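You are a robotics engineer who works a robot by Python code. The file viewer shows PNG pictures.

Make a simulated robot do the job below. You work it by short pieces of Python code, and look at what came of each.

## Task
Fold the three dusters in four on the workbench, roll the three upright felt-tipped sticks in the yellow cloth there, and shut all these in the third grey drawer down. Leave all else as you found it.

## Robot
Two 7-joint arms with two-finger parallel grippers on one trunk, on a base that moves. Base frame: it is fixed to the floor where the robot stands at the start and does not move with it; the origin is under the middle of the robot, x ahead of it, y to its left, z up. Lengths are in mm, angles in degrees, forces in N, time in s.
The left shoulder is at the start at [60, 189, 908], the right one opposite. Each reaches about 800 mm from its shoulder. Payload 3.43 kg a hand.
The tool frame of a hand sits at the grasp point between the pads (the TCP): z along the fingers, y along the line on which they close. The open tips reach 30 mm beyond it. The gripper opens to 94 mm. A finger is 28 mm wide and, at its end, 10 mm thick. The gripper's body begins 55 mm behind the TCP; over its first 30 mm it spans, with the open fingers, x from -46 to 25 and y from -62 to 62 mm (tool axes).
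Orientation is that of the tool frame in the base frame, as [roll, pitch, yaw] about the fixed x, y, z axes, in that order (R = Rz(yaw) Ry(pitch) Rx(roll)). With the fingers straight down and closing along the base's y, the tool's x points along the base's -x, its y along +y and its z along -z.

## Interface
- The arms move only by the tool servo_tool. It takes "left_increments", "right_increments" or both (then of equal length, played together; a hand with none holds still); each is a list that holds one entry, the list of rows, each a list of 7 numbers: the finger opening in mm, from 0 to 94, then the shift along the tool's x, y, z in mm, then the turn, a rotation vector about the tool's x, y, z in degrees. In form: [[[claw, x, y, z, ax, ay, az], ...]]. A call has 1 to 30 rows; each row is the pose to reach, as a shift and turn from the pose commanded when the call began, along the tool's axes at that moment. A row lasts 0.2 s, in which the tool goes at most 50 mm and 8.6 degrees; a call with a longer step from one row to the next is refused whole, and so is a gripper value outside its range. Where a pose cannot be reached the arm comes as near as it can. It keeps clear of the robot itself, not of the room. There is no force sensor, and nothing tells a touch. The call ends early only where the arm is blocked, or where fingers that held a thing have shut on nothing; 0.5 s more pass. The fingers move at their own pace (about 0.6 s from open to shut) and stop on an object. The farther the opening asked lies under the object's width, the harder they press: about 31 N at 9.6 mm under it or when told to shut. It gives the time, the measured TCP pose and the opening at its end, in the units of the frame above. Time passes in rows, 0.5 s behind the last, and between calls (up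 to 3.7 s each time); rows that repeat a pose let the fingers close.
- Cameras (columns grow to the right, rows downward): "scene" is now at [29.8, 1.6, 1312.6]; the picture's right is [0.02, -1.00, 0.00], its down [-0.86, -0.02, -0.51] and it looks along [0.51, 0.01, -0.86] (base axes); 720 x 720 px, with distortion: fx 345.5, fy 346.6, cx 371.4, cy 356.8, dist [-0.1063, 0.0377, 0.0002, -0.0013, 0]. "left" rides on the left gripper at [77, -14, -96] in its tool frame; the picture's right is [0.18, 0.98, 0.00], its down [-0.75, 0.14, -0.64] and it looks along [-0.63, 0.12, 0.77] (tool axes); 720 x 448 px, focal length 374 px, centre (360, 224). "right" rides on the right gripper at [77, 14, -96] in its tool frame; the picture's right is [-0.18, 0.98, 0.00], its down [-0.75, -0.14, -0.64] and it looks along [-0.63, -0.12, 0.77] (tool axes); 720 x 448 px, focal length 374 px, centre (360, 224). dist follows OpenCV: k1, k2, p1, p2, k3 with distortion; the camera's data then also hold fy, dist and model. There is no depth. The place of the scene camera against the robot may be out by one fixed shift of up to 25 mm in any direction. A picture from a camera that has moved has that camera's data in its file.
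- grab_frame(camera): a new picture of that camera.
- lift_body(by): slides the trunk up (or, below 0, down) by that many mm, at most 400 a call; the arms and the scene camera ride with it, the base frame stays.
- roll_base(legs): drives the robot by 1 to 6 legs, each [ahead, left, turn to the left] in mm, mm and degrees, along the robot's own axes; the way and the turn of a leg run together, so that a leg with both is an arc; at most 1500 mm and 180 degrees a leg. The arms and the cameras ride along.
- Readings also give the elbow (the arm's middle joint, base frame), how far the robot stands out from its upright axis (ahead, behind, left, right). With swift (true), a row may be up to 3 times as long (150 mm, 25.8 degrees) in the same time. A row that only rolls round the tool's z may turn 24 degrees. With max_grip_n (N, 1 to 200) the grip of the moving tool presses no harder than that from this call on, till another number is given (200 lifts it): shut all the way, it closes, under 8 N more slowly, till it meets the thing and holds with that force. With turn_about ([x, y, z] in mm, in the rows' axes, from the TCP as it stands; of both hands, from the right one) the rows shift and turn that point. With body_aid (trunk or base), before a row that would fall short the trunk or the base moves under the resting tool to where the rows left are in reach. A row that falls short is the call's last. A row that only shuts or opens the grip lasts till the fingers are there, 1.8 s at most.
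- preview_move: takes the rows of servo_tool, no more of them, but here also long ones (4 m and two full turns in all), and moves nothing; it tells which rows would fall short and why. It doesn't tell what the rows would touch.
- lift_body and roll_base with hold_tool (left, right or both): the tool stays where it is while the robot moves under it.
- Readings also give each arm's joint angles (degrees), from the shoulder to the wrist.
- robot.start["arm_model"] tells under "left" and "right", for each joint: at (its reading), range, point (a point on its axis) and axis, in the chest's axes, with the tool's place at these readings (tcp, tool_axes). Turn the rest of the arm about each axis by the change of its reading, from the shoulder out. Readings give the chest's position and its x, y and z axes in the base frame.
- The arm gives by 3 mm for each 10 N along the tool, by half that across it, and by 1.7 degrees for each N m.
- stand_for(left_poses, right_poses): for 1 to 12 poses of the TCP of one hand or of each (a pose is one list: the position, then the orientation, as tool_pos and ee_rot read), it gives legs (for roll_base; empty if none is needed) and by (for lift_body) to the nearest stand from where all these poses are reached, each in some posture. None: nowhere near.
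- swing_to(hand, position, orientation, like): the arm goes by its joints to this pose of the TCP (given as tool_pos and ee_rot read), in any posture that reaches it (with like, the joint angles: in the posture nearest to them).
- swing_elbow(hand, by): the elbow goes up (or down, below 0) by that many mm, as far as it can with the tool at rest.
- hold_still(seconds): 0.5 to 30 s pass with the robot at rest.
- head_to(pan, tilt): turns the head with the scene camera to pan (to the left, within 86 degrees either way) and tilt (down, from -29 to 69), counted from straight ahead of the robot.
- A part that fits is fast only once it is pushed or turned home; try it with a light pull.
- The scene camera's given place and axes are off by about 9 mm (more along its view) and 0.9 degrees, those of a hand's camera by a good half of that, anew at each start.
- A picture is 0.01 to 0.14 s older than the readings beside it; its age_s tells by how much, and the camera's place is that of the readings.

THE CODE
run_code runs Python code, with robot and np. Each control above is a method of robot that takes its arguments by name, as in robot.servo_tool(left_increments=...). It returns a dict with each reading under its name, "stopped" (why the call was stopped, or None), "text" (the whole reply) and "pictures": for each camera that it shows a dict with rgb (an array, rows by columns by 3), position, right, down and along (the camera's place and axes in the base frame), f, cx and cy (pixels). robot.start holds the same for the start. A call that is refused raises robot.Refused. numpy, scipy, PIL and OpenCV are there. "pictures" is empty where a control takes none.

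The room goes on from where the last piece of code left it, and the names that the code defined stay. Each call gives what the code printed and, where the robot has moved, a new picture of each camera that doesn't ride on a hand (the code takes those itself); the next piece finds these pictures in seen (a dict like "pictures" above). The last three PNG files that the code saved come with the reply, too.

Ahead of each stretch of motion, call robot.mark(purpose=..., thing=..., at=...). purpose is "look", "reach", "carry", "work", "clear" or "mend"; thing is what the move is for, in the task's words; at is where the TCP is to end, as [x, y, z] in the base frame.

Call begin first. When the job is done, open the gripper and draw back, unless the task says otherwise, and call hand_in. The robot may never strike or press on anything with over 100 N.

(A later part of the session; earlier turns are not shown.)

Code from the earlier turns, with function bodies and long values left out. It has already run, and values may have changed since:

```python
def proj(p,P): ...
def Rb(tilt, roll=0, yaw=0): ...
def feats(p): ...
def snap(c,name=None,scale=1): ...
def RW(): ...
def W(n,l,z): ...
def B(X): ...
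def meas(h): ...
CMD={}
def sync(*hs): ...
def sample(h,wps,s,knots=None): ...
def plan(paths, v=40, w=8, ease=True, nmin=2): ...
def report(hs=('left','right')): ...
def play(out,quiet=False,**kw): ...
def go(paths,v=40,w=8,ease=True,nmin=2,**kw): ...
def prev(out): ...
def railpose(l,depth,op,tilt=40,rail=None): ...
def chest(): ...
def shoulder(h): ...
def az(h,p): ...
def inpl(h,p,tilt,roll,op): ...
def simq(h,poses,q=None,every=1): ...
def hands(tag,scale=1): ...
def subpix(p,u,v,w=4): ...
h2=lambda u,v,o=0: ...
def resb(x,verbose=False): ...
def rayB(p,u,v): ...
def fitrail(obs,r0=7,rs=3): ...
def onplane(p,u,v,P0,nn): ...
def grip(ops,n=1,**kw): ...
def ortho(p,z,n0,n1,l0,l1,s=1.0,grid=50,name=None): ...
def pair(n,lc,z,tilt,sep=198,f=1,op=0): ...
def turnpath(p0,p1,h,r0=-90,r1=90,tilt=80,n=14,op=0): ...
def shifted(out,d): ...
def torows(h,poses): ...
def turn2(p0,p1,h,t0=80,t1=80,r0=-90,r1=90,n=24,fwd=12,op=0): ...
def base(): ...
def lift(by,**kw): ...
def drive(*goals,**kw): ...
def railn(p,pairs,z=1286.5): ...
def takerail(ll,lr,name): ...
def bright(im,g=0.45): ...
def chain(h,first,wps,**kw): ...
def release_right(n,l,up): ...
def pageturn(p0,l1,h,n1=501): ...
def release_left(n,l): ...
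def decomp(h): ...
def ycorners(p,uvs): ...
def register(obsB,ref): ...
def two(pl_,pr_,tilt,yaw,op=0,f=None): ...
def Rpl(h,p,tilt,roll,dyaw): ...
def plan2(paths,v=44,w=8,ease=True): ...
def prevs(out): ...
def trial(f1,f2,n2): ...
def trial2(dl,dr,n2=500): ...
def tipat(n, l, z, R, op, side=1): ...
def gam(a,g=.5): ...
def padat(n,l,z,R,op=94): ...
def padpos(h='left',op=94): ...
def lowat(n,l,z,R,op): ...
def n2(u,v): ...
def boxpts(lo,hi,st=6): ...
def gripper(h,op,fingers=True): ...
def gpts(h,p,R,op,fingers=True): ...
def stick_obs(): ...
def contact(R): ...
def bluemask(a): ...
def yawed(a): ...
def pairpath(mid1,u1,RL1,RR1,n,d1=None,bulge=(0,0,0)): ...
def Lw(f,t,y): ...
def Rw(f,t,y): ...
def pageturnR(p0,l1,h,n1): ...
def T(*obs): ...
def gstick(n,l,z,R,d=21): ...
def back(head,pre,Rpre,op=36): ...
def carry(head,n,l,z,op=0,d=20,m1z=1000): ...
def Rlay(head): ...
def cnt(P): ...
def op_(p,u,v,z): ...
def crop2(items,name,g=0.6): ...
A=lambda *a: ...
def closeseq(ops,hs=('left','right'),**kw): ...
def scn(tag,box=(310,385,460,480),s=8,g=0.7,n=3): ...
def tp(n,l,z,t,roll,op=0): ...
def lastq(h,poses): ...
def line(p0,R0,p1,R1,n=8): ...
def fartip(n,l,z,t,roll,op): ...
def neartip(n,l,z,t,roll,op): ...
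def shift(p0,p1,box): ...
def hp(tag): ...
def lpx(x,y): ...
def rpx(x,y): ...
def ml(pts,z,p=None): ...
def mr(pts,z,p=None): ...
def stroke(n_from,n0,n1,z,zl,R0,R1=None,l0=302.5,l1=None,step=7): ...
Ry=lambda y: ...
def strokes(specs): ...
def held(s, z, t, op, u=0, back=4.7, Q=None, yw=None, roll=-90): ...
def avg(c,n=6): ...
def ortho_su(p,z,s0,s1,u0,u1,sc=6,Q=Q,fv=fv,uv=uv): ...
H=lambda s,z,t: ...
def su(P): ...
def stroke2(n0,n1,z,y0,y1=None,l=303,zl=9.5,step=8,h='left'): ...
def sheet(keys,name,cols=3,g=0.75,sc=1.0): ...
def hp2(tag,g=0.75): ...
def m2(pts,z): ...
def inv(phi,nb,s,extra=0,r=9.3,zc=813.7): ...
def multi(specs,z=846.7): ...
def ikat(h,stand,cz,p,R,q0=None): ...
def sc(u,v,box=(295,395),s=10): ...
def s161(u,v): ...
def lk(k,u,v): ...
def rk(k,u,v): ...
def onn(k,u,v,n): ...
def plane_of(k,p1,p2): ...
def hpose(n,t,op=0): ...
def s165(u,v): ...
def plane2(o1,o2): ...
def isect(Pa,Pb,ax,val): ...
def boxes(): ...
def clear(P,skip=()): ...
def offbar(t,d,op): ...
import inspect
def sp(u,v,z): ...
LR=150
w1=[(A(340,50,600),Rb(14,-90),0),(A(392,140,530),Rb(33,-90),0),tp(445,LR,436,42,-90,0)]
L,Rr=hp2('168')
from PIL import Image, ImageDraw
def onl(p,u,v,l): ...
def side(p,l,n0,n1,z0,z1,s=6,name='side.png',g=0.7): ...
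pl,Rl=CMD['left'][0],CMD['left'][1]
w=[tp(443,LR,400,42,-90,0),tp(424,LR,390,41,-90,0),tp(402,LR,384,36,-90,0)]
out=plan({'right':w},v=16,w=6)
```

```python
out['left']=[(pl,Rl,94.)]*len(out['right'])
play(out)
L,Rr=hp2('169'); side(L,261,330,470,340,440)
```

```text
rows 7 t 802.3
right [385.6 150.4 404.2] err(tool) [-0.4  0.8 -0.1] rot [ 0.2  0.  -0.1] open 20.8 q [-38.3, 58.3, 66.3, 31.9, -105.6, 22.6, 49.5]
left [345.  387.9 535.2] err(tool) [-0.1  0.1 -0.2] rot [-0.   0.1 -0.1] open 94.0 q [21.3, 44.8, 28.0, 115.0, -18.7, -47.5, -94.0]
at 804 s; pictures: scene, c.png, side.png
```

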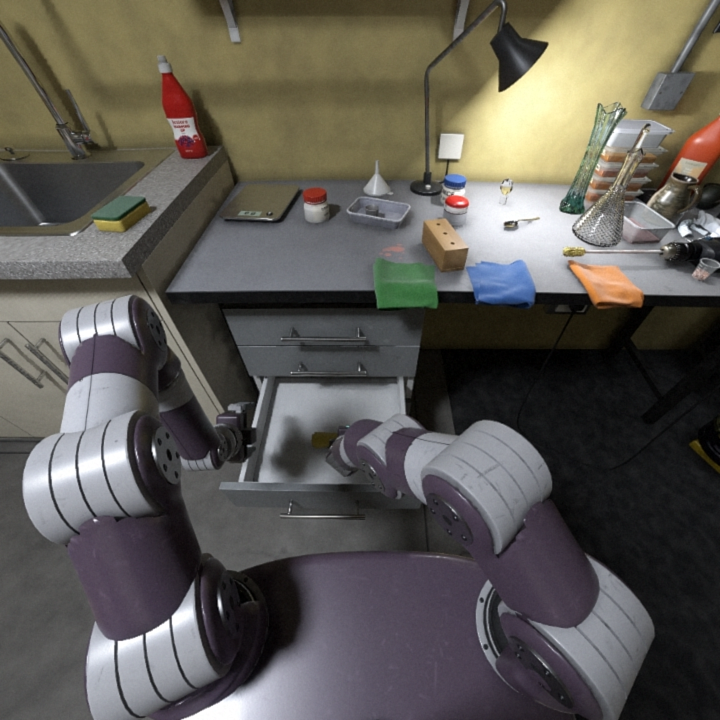

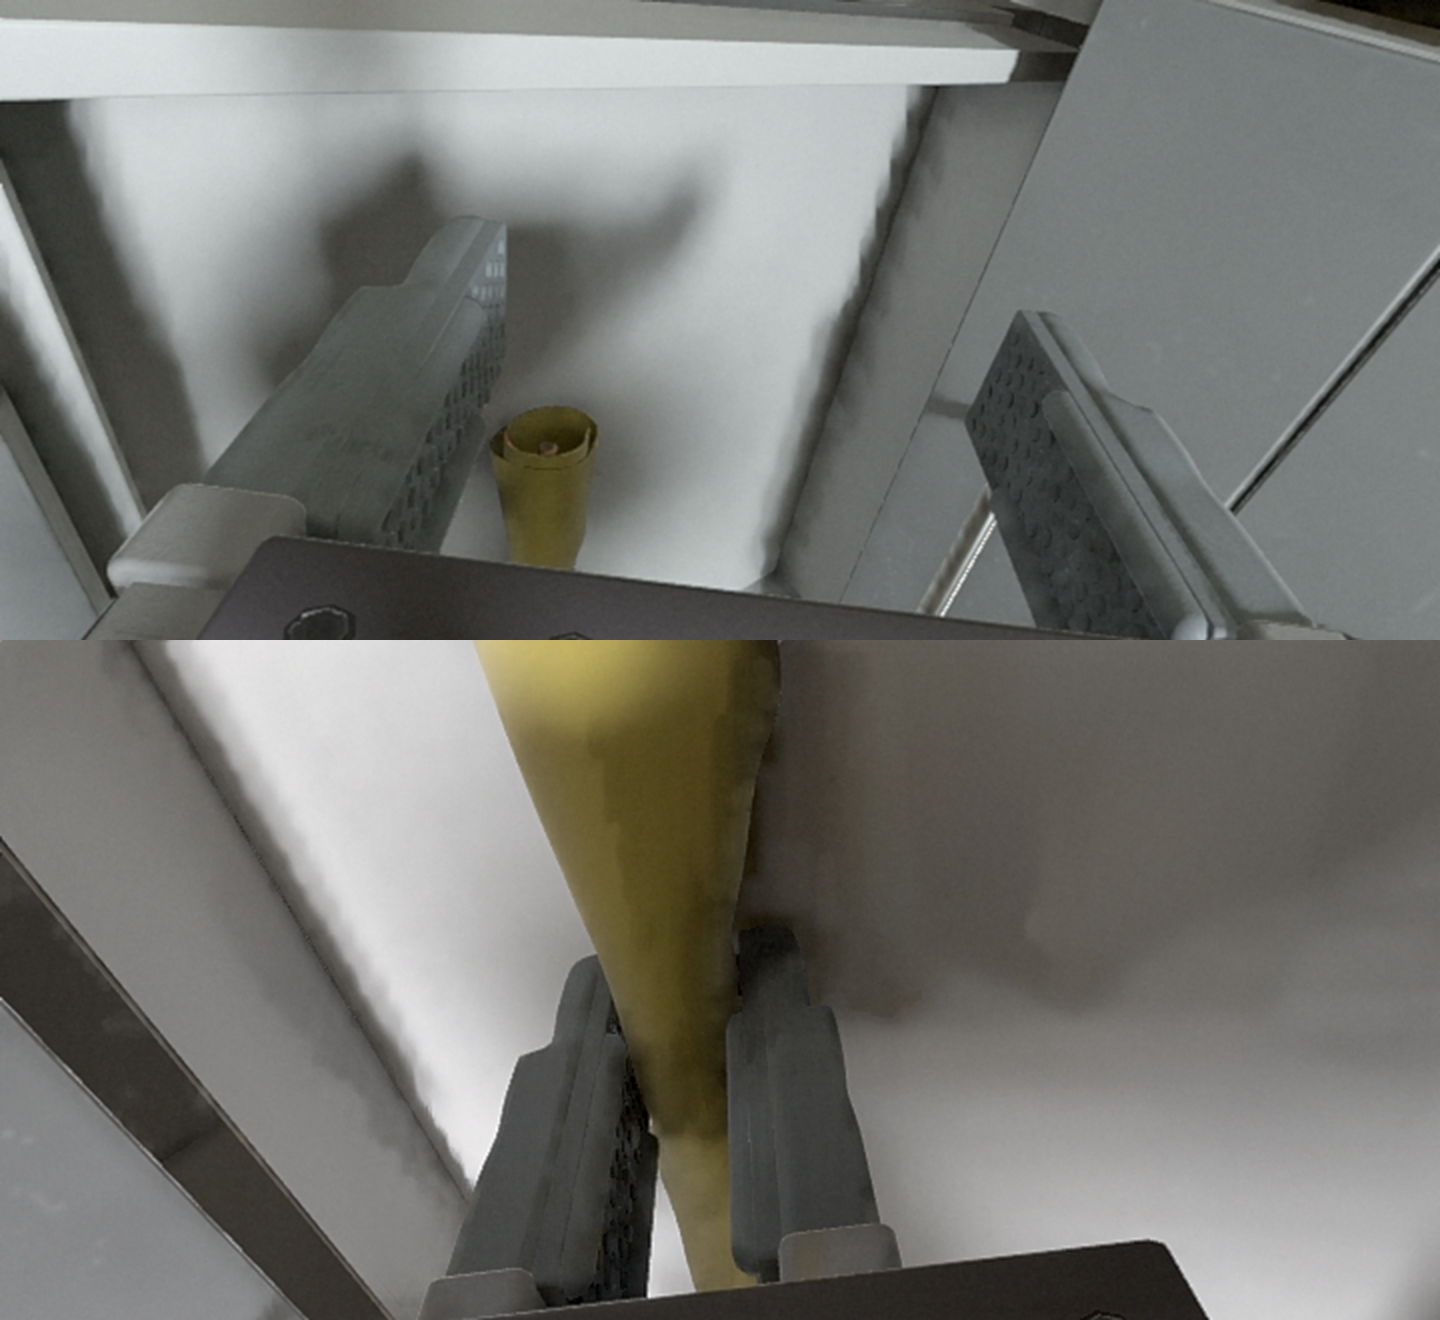

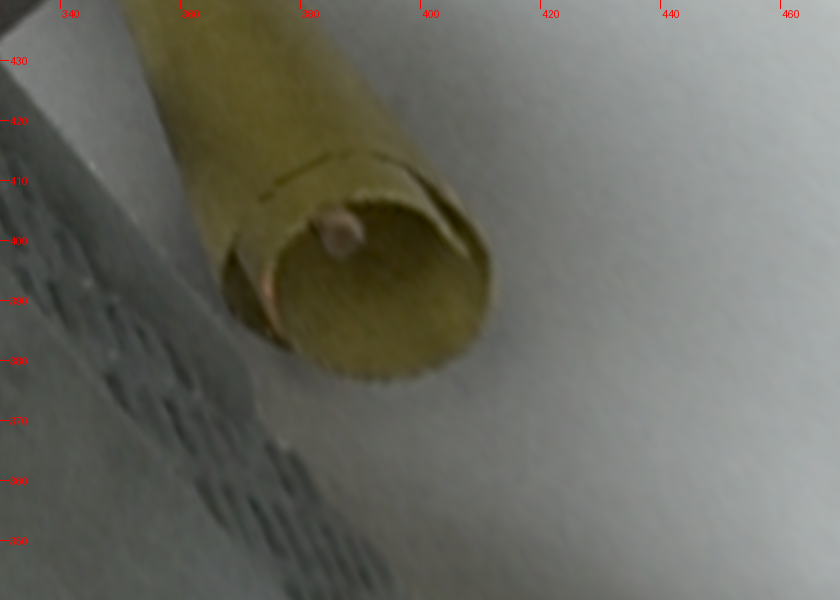

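```python
print(B(Rr['position']))
for z in (355,360,366,372): print(z,op_(Rr,133/2,(643-640)/2,z),op_(Rr,465/2,(1200-640)/2,z))
crop2([(L,(230,190,320,290),8),(Rr,(340,110,450,200),8)],'c.png',g=0.55)
```

```text
[312.8  69.1 471.4]
355 [647.4  83.4 355. ] [658.3 379.3 355. ]
360 [633.   82.8 360. ] [643.5 365.9 360. ]
366 [615.7  82.  366. ] [625.7 349.9 366. ]
372 [598.5  81.3 372. ] [607.9 334.  372. ]
at 804 s; pictures: c.png
```

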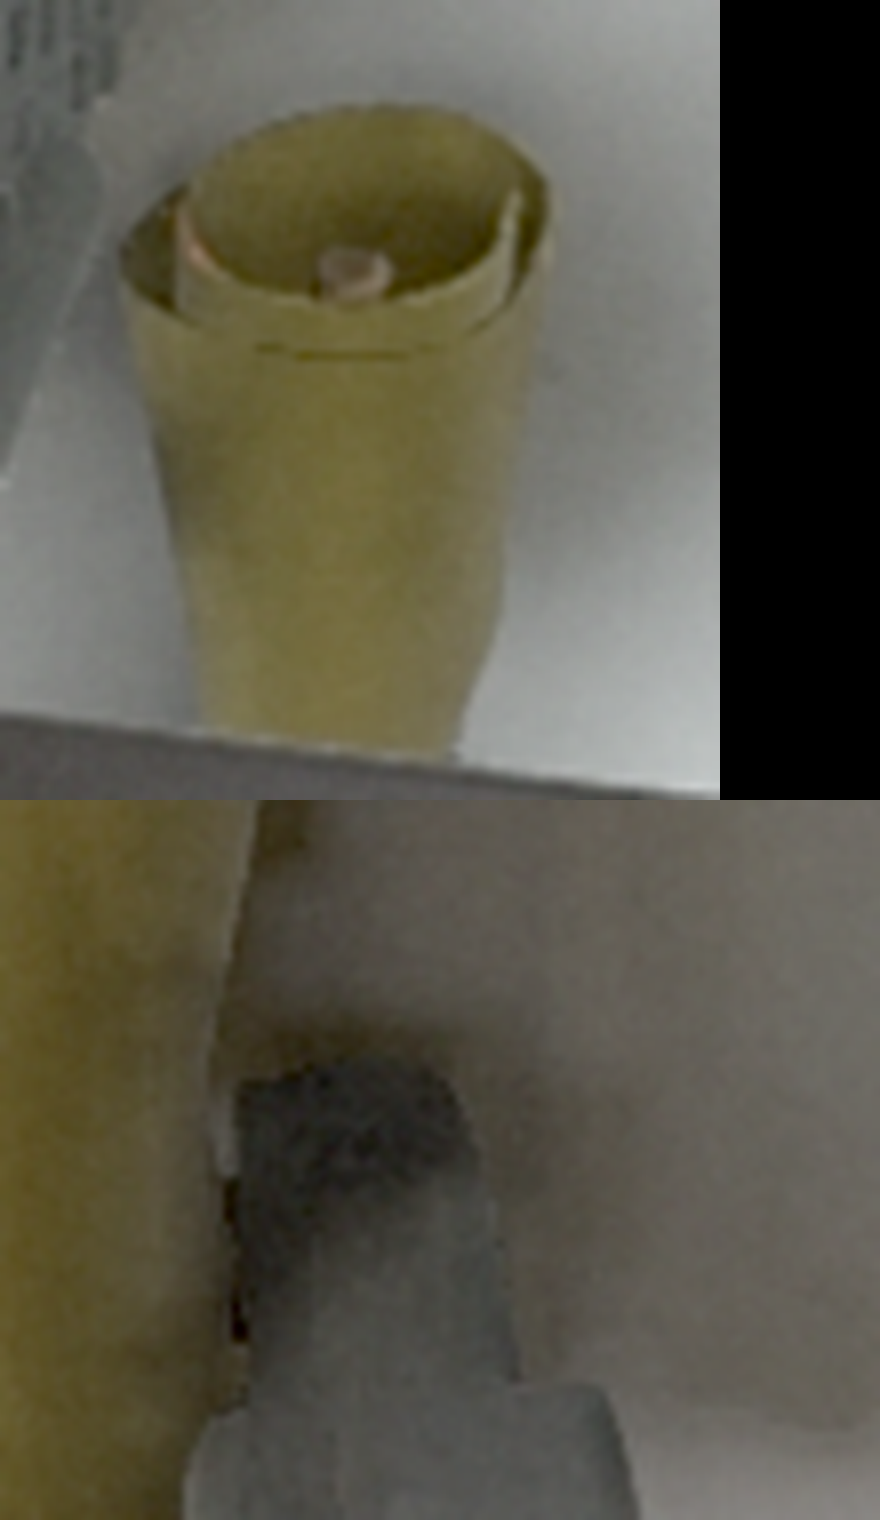

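```python
FZ=360
w=[tp(378,LR,377,23,-90,0),tp(352,LR,370,9,-90,0),tp(328,LR,365,0,-90,0)]
out=plan({'right':w},v=18,w=6)
print([clear(gpts('right',p,R,21),skip=('floor',)) for p,R,o in out['right']])
t=prevs(out); print(t)
if 'every row is in reach' in str(t) or t is None:
    play(out)
L,Rr=hp2('170'); side(L,261,270,410,340,440)
```

```text
[('fwall', 21), ('fwall', 21), ('fwall', 20), ('fwall', 19), ('fwall', 16), ('fwall', 14), ('fwall', 12), ('fwall', 13)]
every row is in reach
rows 8 t 808.8
right [329.7 151.4 394.4] err(tool) [-1.4 -1.7 -3.7] rot [ 0.3 -0.1  0.1] open 22.4 q [-33.1, 87.3, -9.4, 83.9, -0.1, 17.7, -56.3]
at 809 s; pictures: scene, c.png, side.png
```

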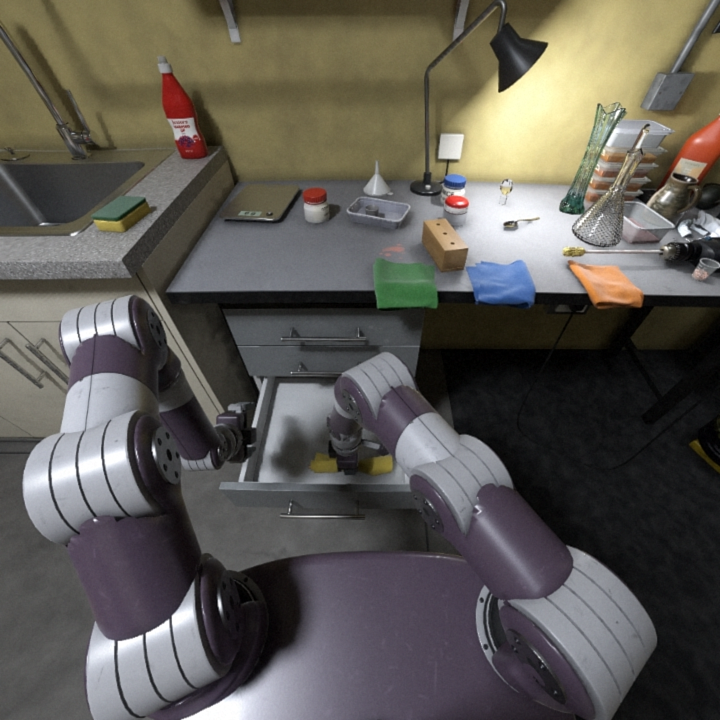

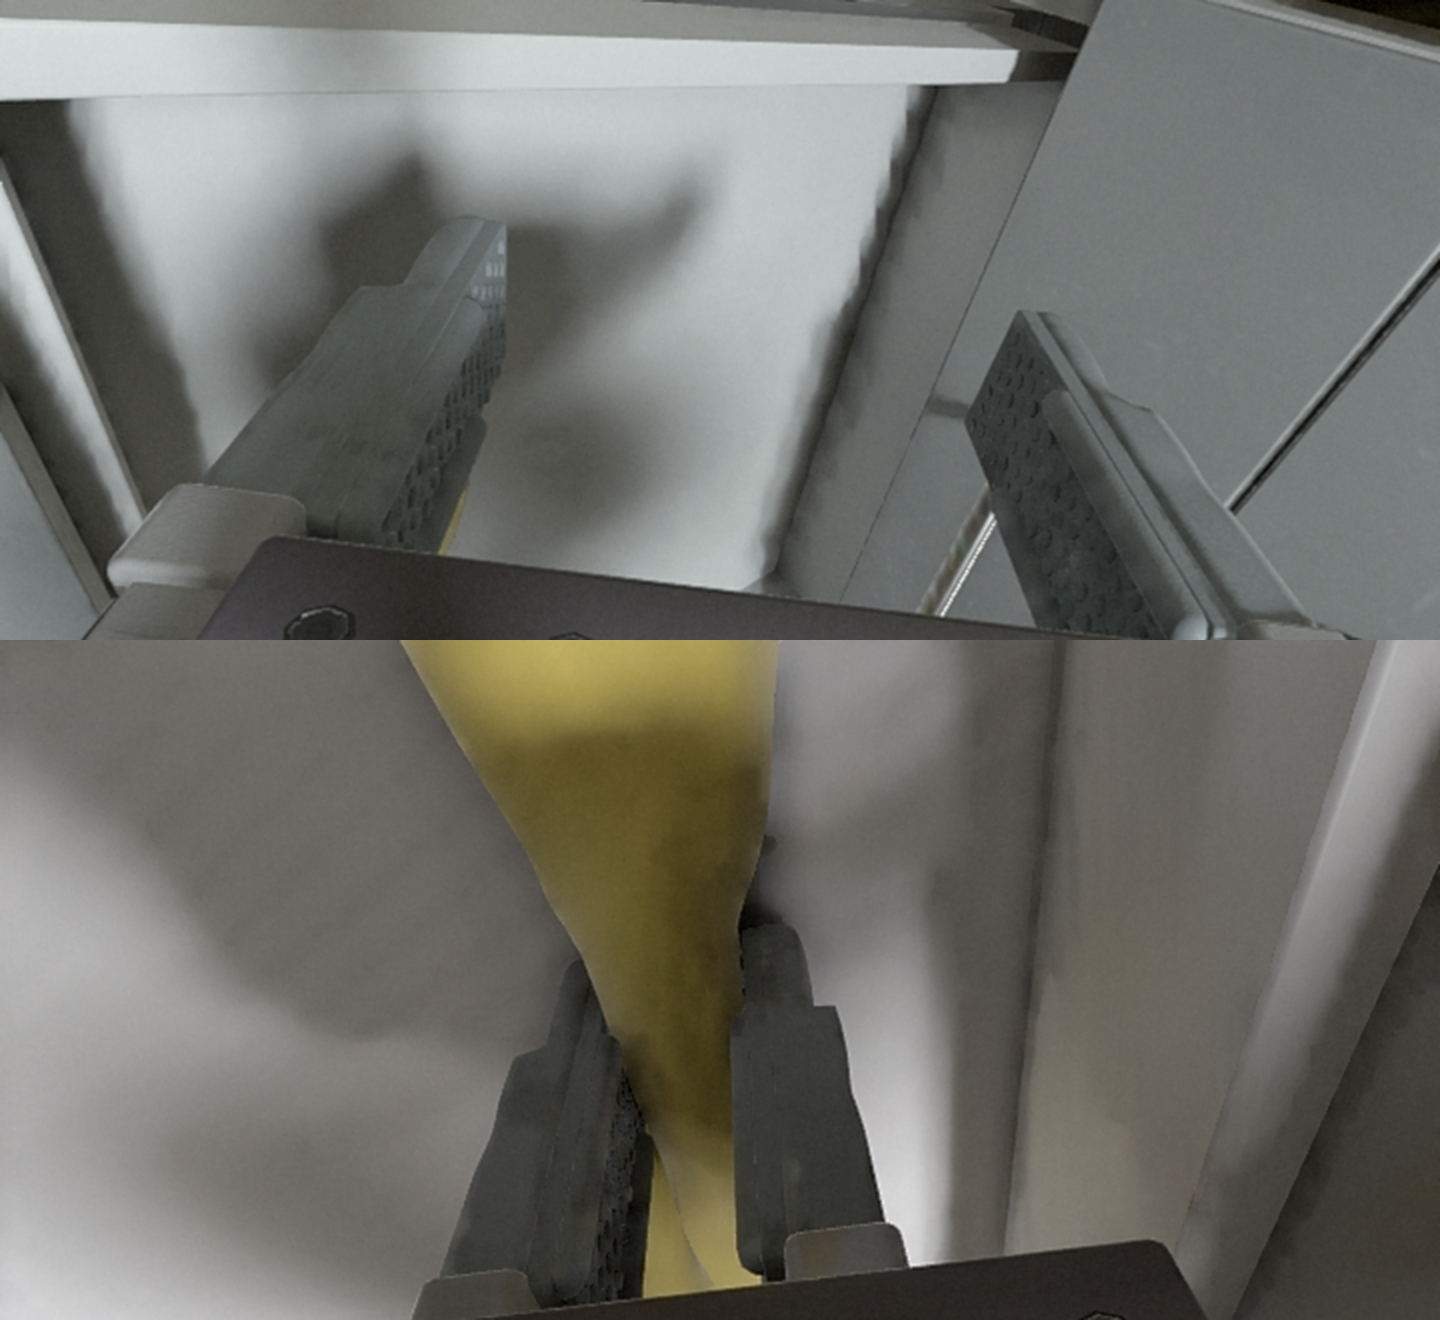

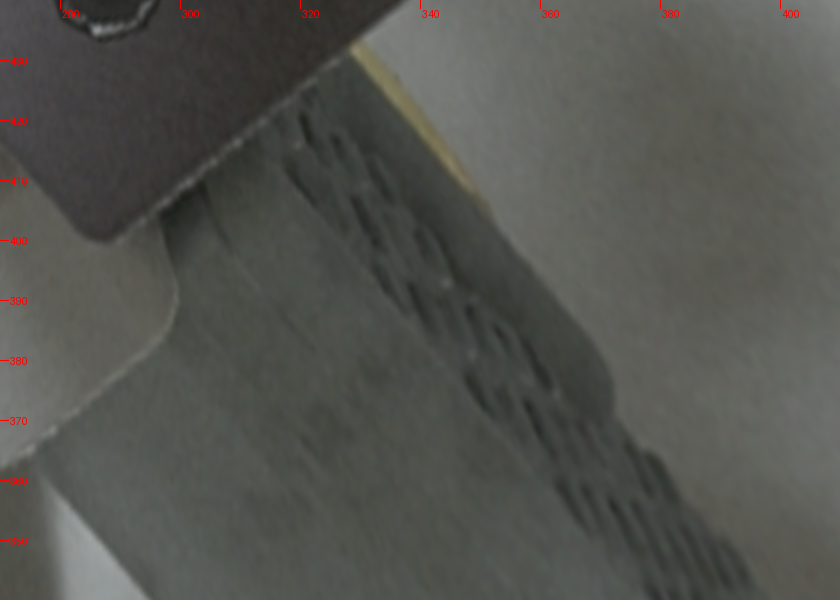

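```python
robot.mark(purpose='clear',thing='the roll of sticks in the yellow cloth',at=W(335,LR,490).tolist())
R0=Rb(0,-90)
rows=[(A(329,LR+.5,396),R0,26.),(A(329,LR+.5,398),R0,36.),(A(329,LR+.5,399),R0,46.),(A(329,LR+.5,401),R0,54.),(A(329,LR,412),R0,56.),(A(330,LR,436),R0,56.),(A(332,LR,468),R0,56.),(A(335,LR,490),R0,56.)]
out={'right':rows,'left':[(pl,Rl,35.)]*len(rows)}
play(out)
L,Rr=hp2('171'); side(L,261,270,410,340,440); _=scn('171',box=(280,420,430,510),s=8)
```

```text
rows 8 t 810.9
right [334.1 150.5 489.6] err(tool) [-0.5  0.9  0.4] rot [ 0.  -0.1  0.1] open 54.4 q [-32.6, 71.4, -9.0, 95.3, 0.2, 22.0, -57.1]
left [345.1 388.  534.5] err(tool) [-0.  -0.3  0.4] rot [ 0.1  0.1 -0.2] open 34.4 q [21.4, 44.9, 28.0, 114.9, -18.9, -47.3, -93.8]
at 811 s; pictures: scene, c.png, side.png, sc.png
```

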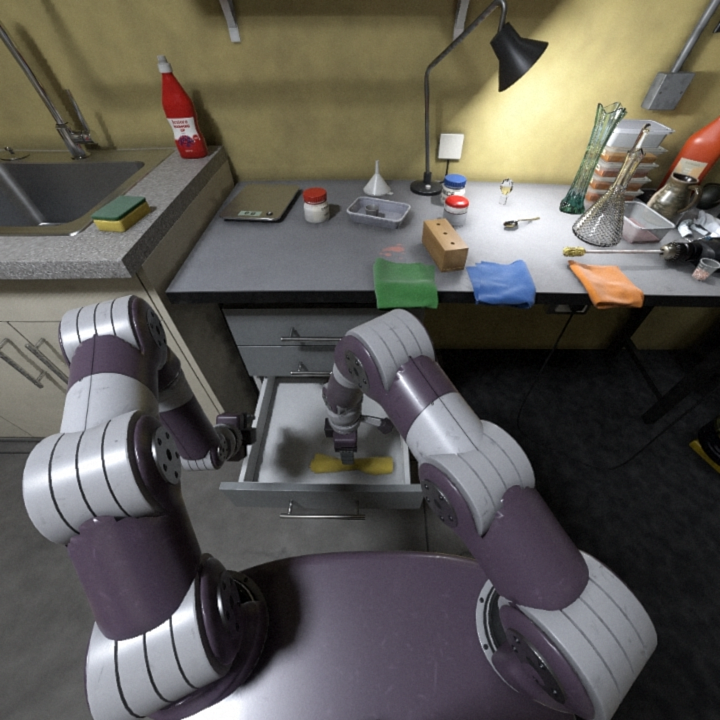

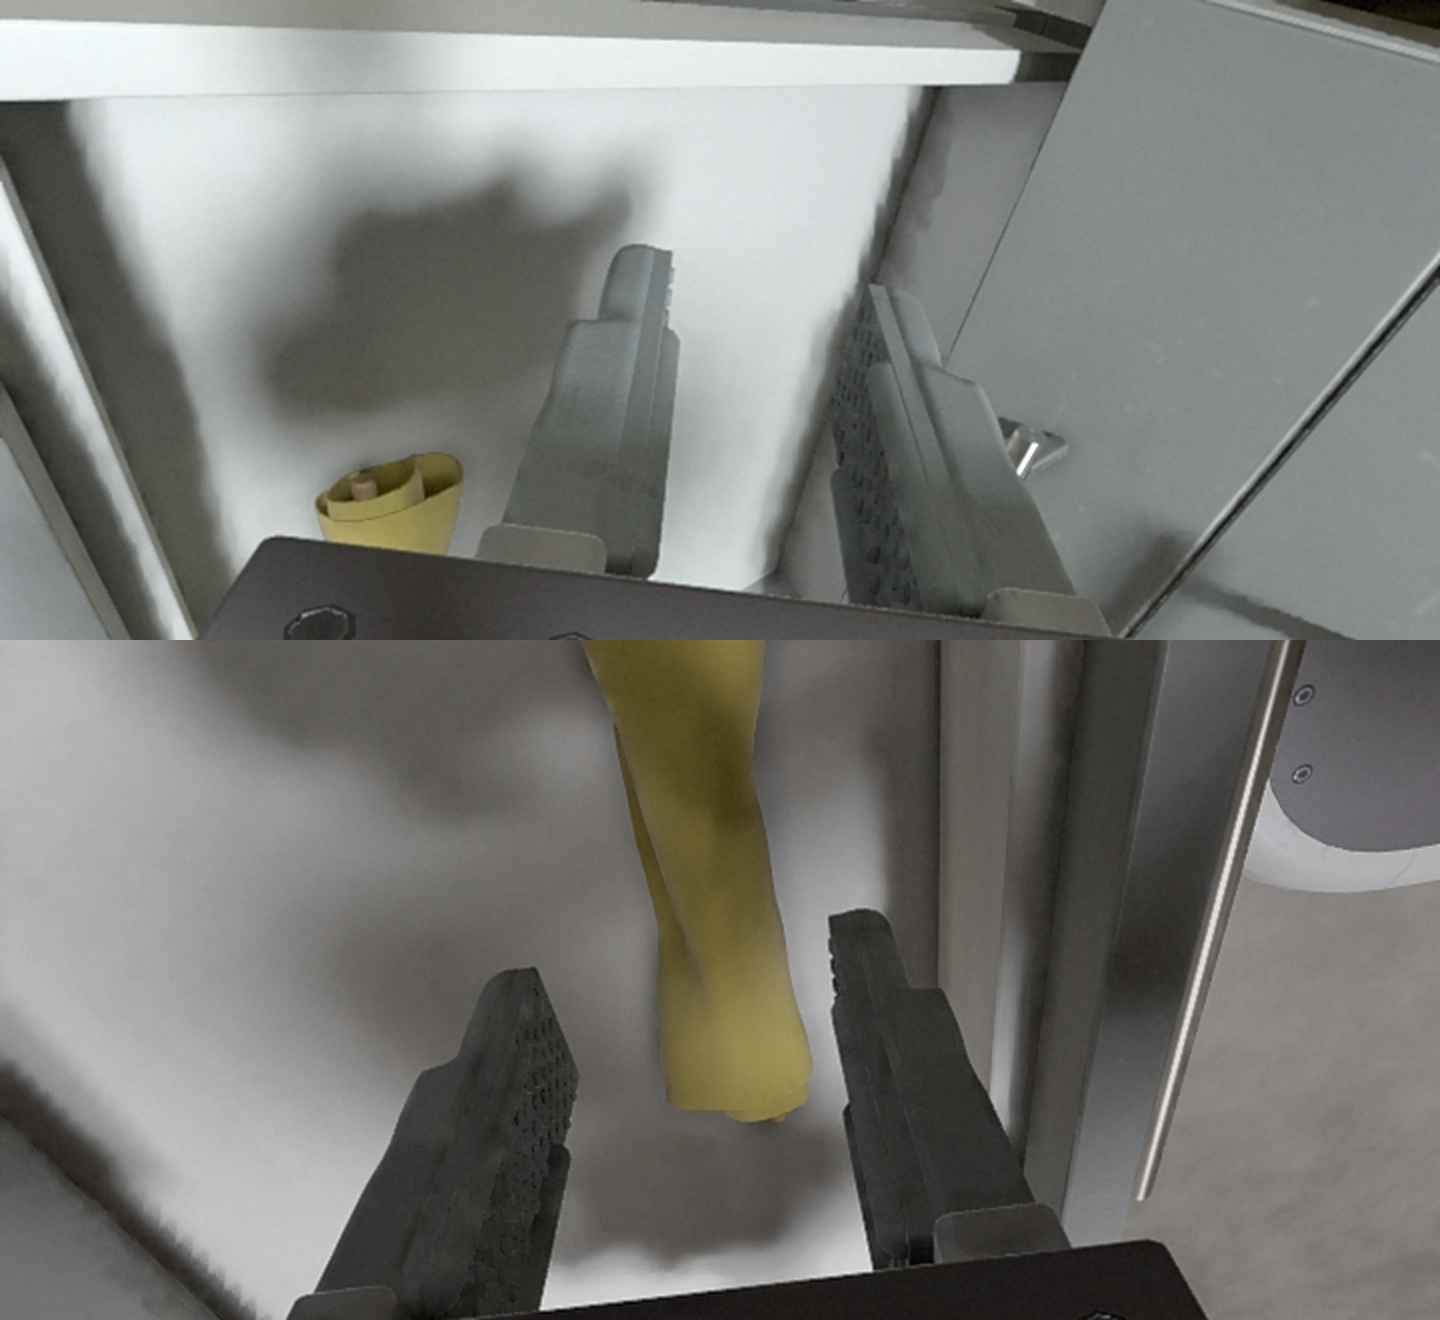

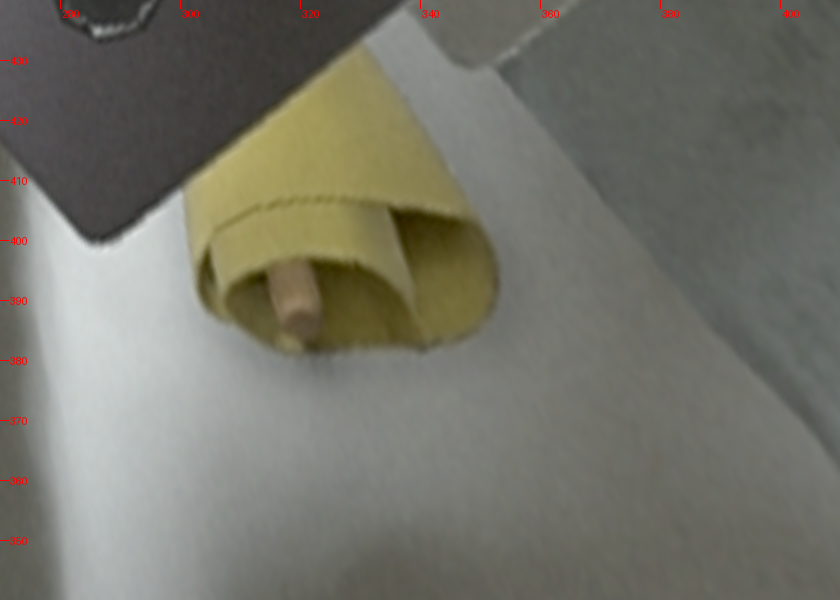

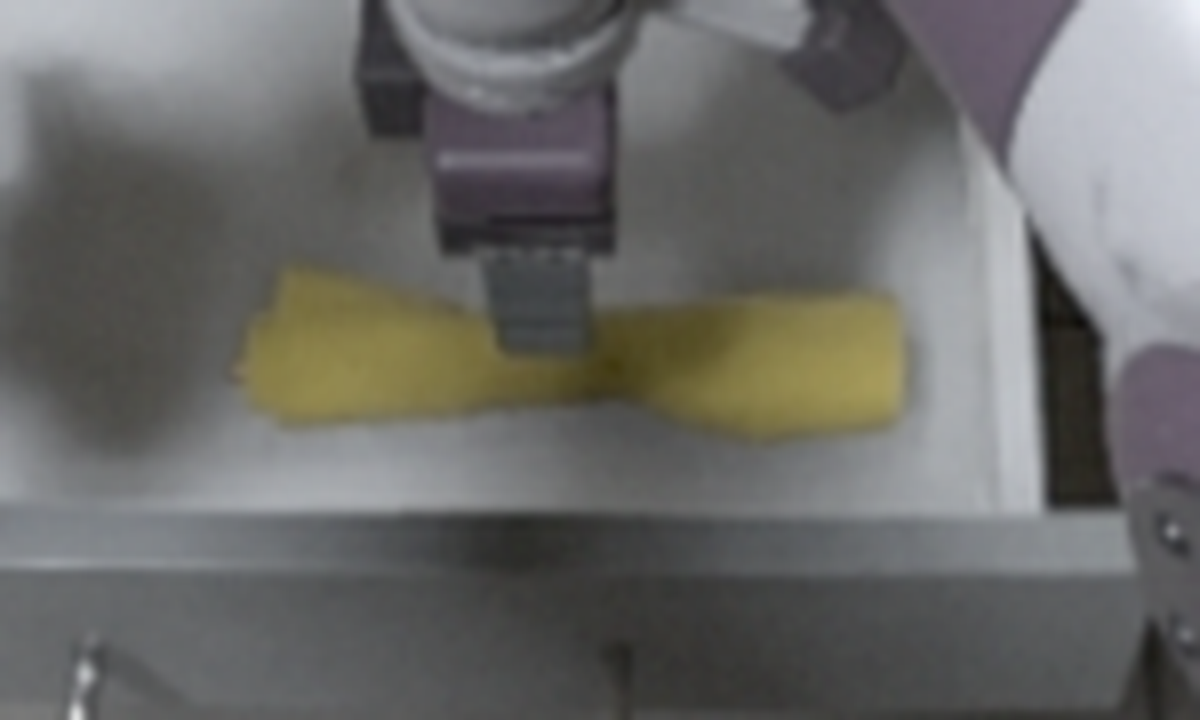

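```python
s=scn('171',box=(360,245,660,325),s=5)
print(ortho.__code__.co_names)
_=ortho(s,808,430,680,-540,140,s=2.0,grid=50,name='o.png')
print(robot.start['arm_model']['right'].keys() if isinstance(robot.start['arm_model']['right'],dict) else '')
```

```text
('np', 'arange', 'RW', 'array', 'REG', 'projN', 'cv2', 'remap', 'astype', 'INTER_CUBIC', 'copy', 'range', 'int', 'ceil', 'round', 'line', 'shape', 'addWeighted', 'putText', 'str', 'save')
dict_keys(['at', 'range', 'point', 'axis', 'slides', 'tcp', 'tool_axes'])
at 811 s; pictures: sc.png, o.png.png
```

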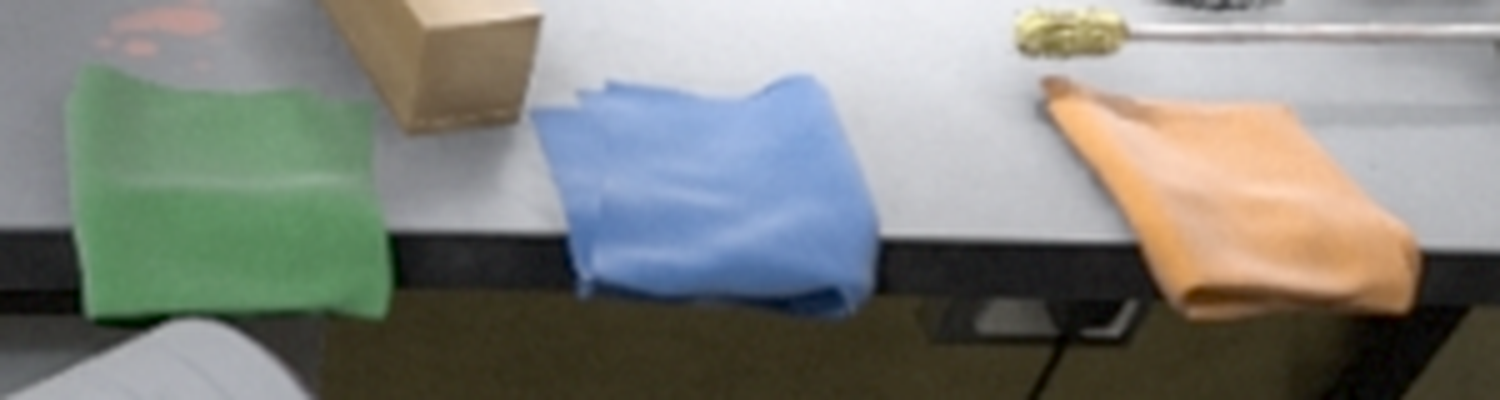

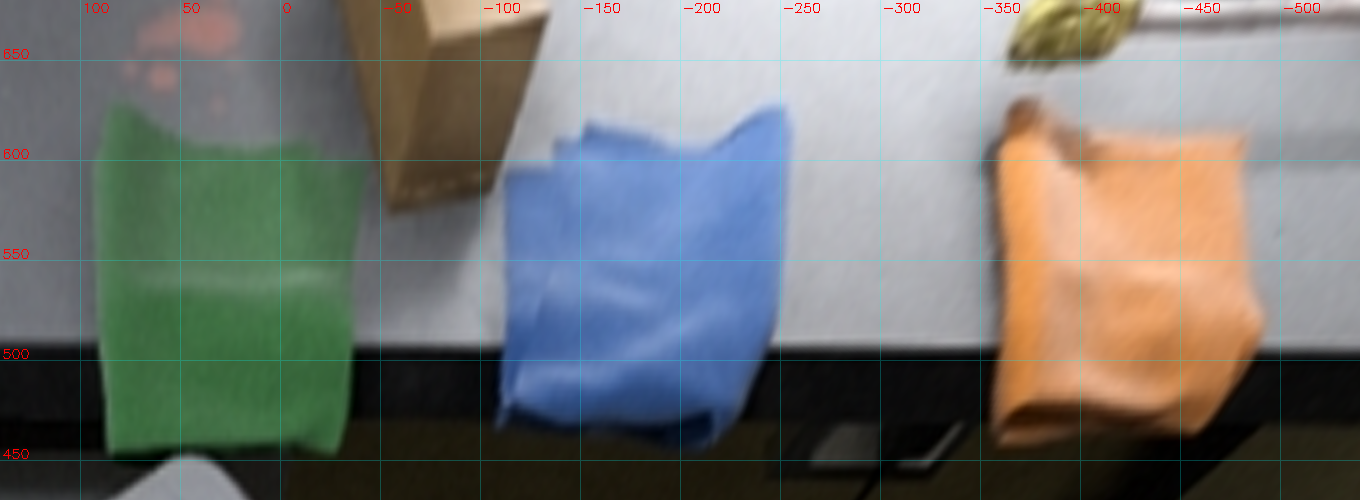

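```python
report()
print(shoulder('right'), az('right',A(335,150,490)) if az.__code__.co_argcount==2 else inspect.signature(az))
wr=[(335,120,540,0,-90,0,56),(335,20,610,12,-90,None,56),(340,-140,690,40,-90,None,54),(365,-310,775,70,-90,None,52),(400,-418,814,85,-90,0,52)]
out=plan2({'right':wr})
_=simq('right',out['right'],every=2)
print([clear(gpts('right',p,R,o)) for p,R,o in out['right']][::2])
print(len(out['right']))
prevs(out)
```

```text
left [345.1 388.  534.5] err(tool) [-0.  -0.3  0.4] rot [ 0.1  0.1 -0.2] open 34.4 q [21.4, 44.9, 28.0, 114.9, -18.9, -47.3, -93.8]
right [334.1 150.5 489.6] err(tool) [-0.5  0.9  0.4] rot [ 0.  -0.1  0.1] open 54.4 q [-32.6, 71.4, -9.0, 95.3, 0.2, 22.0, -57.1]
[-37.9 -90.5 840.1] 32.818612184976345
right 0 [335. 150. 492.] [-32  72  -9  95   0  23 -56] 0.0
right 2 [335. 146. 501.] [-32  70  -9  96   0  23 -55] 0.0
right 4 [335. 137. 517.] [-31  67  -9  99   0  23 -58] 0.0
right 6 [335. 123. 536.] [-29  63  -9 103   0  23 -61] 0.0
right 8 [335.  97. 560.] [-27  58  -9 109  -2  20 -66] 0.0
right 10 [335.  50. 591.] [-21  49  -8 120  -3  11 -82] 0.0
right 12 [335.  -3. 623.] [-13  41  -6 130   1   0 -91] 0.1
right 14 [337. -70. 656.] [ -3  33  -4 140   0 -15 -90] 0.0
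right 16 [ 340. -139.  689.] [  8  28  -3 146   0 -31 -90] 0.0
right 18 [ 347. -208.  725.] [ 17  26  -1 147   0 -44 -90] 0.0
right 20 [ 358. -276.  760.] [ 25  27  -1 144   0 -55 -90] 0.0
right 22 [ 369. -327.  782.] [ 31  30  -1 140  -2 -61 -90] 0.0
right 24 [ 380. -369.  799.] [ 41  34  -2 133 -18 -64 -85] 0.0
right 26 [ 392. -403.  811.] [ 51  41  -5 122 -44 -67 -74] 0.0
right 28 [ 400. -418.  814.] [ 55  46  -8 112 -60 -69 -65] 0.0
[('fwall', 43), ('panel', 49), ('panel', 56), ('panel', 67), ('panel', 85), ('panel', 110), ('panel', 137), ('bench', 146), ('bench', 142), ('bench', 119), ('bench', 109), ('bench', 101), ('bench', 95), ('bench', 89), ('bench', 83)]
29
at 811 s; pictures: scene
```

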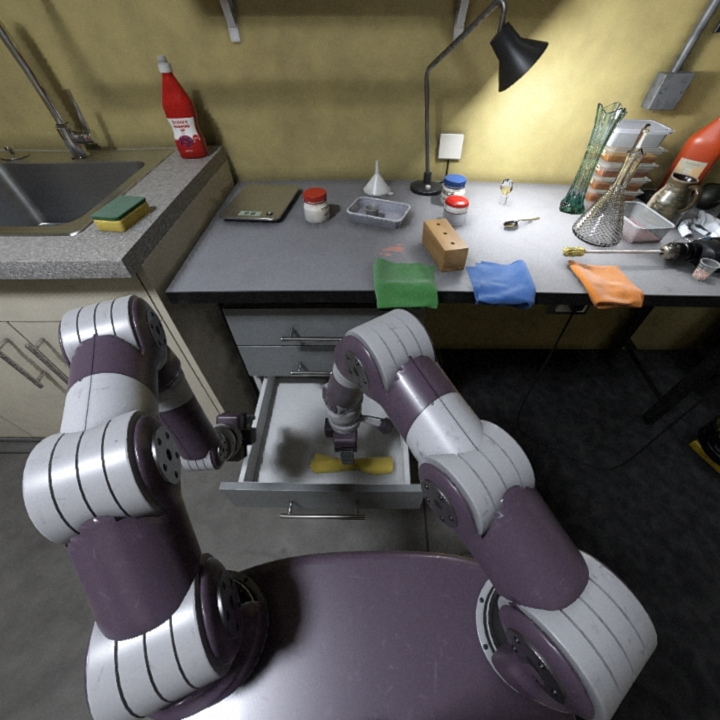

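```python
print(robot.start['arm_model']['right']['range'])
wr=[(345,70,585,4,-90,None,56),(355,0,625,14,-90,None,56),(370,-140,690,40,-90,None,54),(385,-310,775,70,-90,None,52),(405,-418,814,85,-90,0,52)]
out=plan2({'right':wr})
_=simq('right',out['right'],every=2)
print([clear(gpts('right',p,R,o)) for p,R,o in out['right']][::2])
print(len(out['right']))
print(prevs(out))
```

```text
[[-129.0, 129.0], [-18.0, 155.0], [-26.0, 95.0], [2.0, 147.0], [-164.0, 164.0], [-115.0, 55.0], [-172.0, 172.0]]
right 0 [335. 147. 498.] [-32  70  -9  96   0  23 -62] 0.0
right 2 [338. 123. 535.] [-29  64  -9 103   0  22 -79] 0.0
right 4 [343.  82. 575.] [-24  55  -9 111   0  20 -90] 0.0
right 6 [352.  22. 614.] [-16  46  -8 121   0  11 -90] 0.0
right 8 [361. -48. 648.] [ -6  38  -7 132   0  -4 -90] 0.0
right 10 [ 368. -118.  680.] [  4  32  -5 139   0 -22 -90] 0.0
right 12 [ 374. -190.  715.] [ 14  30  -4 142   0 -37 -90] 0.0
right 14 [ 380. -263.  753.] [ 23  30  -4 142   0 -50 -90] 0.0
right 16 [ 386. -320.  779.] [ 29  32  -4 138  -1 -58 -90] 0.0
right 18 [ 393. -366.  797.] [ 38  36  -5 133 -16 -62 -86] 0.0
right 20 [ 400. -402.  810.] [ 49  42  -7 122 -43 -66 -74] 0.0
right 22 [ 405. -418.  814.] [ 54  48 -10 113 -60 -69 -65] 0.0
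[('fwall', 47), ('panel', 67), ('panel', 101), ('bench', 122), ('bench', 119), ('bench', 122), ('bench', 97), ('bench', 86), ('bench', 83), ('bench', 81), ('bench', 81), ('bench', 78)]
23
every row is in reach
at 811 s; pictures: scene
```

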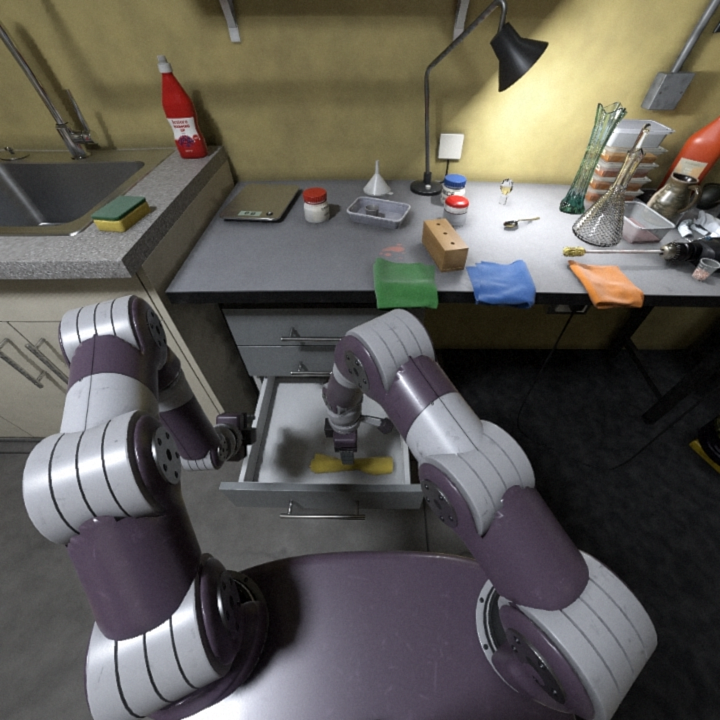

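```python
robot.mark(purpose='reach',thing='the orange duster',at=W(476,-418,812).tolist())
play(out)
L,Rr=hp2('172'); s=scn('172',box=(520,245,680,345),s=7)
```

```text
rows 23 t 816.4
right [ 404.6 -417.6  813.2] err(tool) [-0.4  0.8 -0.4] rot [-0.1  0.1  0. ] open 51.2 q [54.4, 43.0, -1.3, 109.0, -59.7, -68.7, -64.9]
at 816 s; pictures: scene, c.png, sc.png
```

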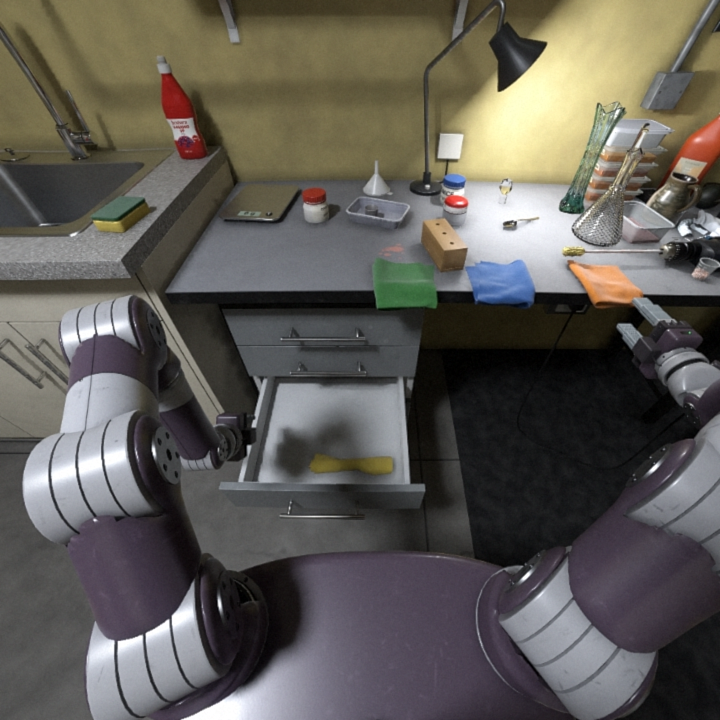

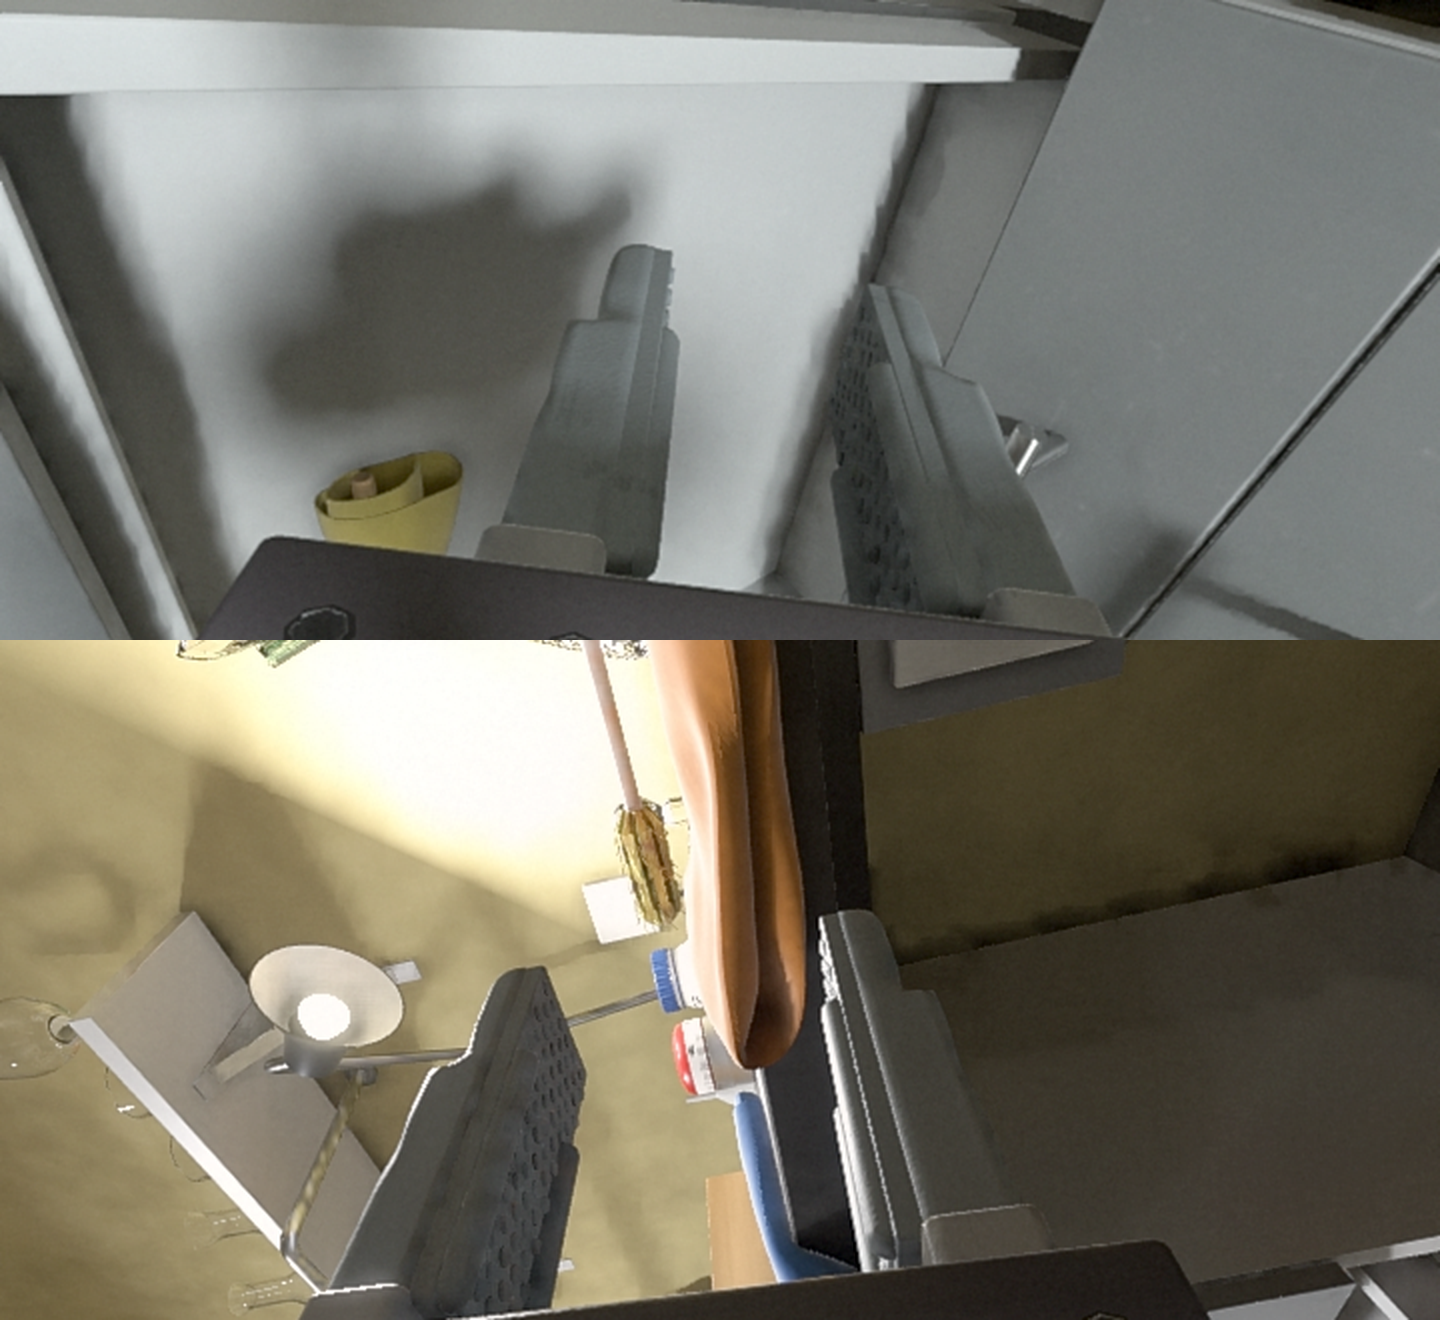

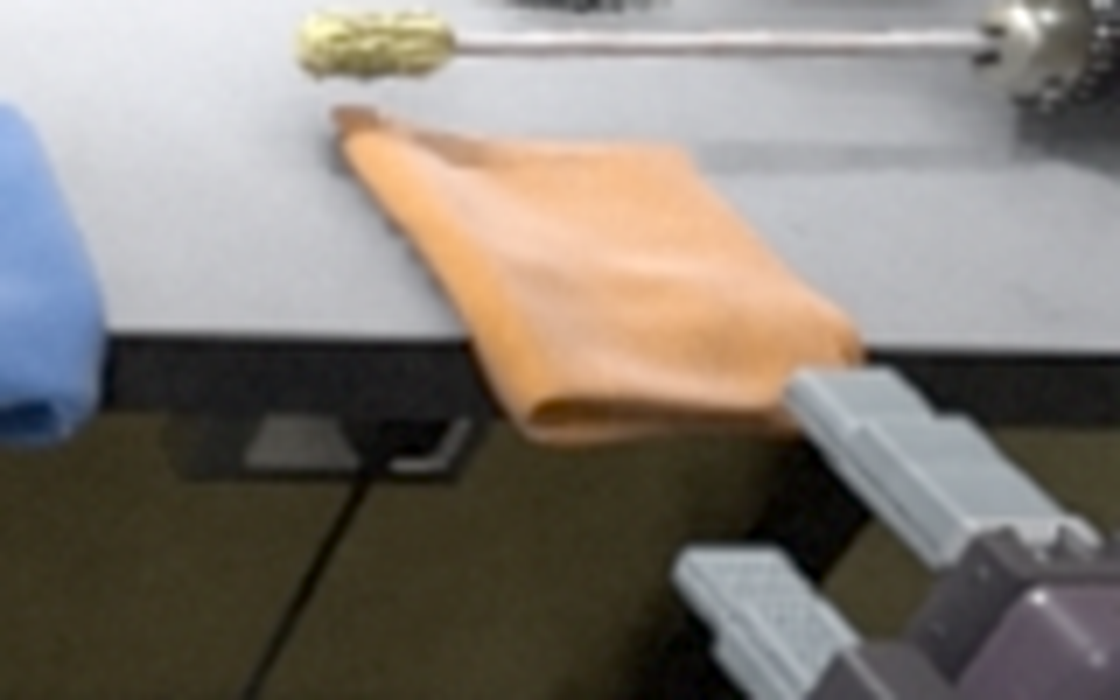

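```python
print(T(rk('r172',748,1066),('s172',520+523/7-.43,245+420/7-.43)))
def onn_(p,u,v,n):
    a=np.array(op_(p,u,v,B(p['position'])[2]-100.)); c=B(p['position'])
    r=(p['along']+p['right']*(u-p['cx'])/p['f']+p['down']*(v-p['cy'])/p['f']); r=B(p['position']+r*100)-c
    t=(n-c[0])/r[0]; return np.round(c+t*r,1)
print('cam',B(Rr['position']))
for n in (470,478,486):
    print(n,[onn_(Rr,u/2,(v-640)/2,n).tolist() for u,v in ((744,760),(790,770),(710,770),(750,880),(805,900),(748,1066))])
print('bench top edge',[onn_(Rr,u/2,(v-640)/2,512).tolist() for u,v in ((758,1075),(790,1240))],'bottom',[onn_(Rr,u/2,(v-640)/2,512).tolist() for u,v in ((858,650),(872,900))])
```

```text
(array([ 473.8, -364.1,  803.4]), np.float64(0.4))
cam [ 305.8 -498.6  802.8]
470 [[470.0, -448.1, 791.0], [470.0, -444.0, 781.6], [470.0, -447.7, 798.4], [470.0, -421.5, 794.1], [470.0, -413.4, 781.9], [470.0, -367.1, 803.6]]
478 [[478.0, -445.7, 790.4], [478.0, -441.3, 780.6], [478.0, -445.2, 798.2], [478.0, -417.7, 793.6], [478.0, -409.2, 780.9], [478.0, -360.7, 803.6]]
486 [[486.0, -443.2, 789.8], [486.0, -438.7, 779.6], [486.0, -442.7, 797.9], [486.0, -413.9, 793.2], [486.0, -405.1, 779.9], [486.0, -354.3, 803.6]]
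bench top edge [[512.0, -328.5, 800.9], [512.0, -233.0, 801.6]] bottom [[512.0, -454.6, 756.0], [512.0, -386.8, 756.4]]
at 816 s; pictures: none, as the robot has not moved
```

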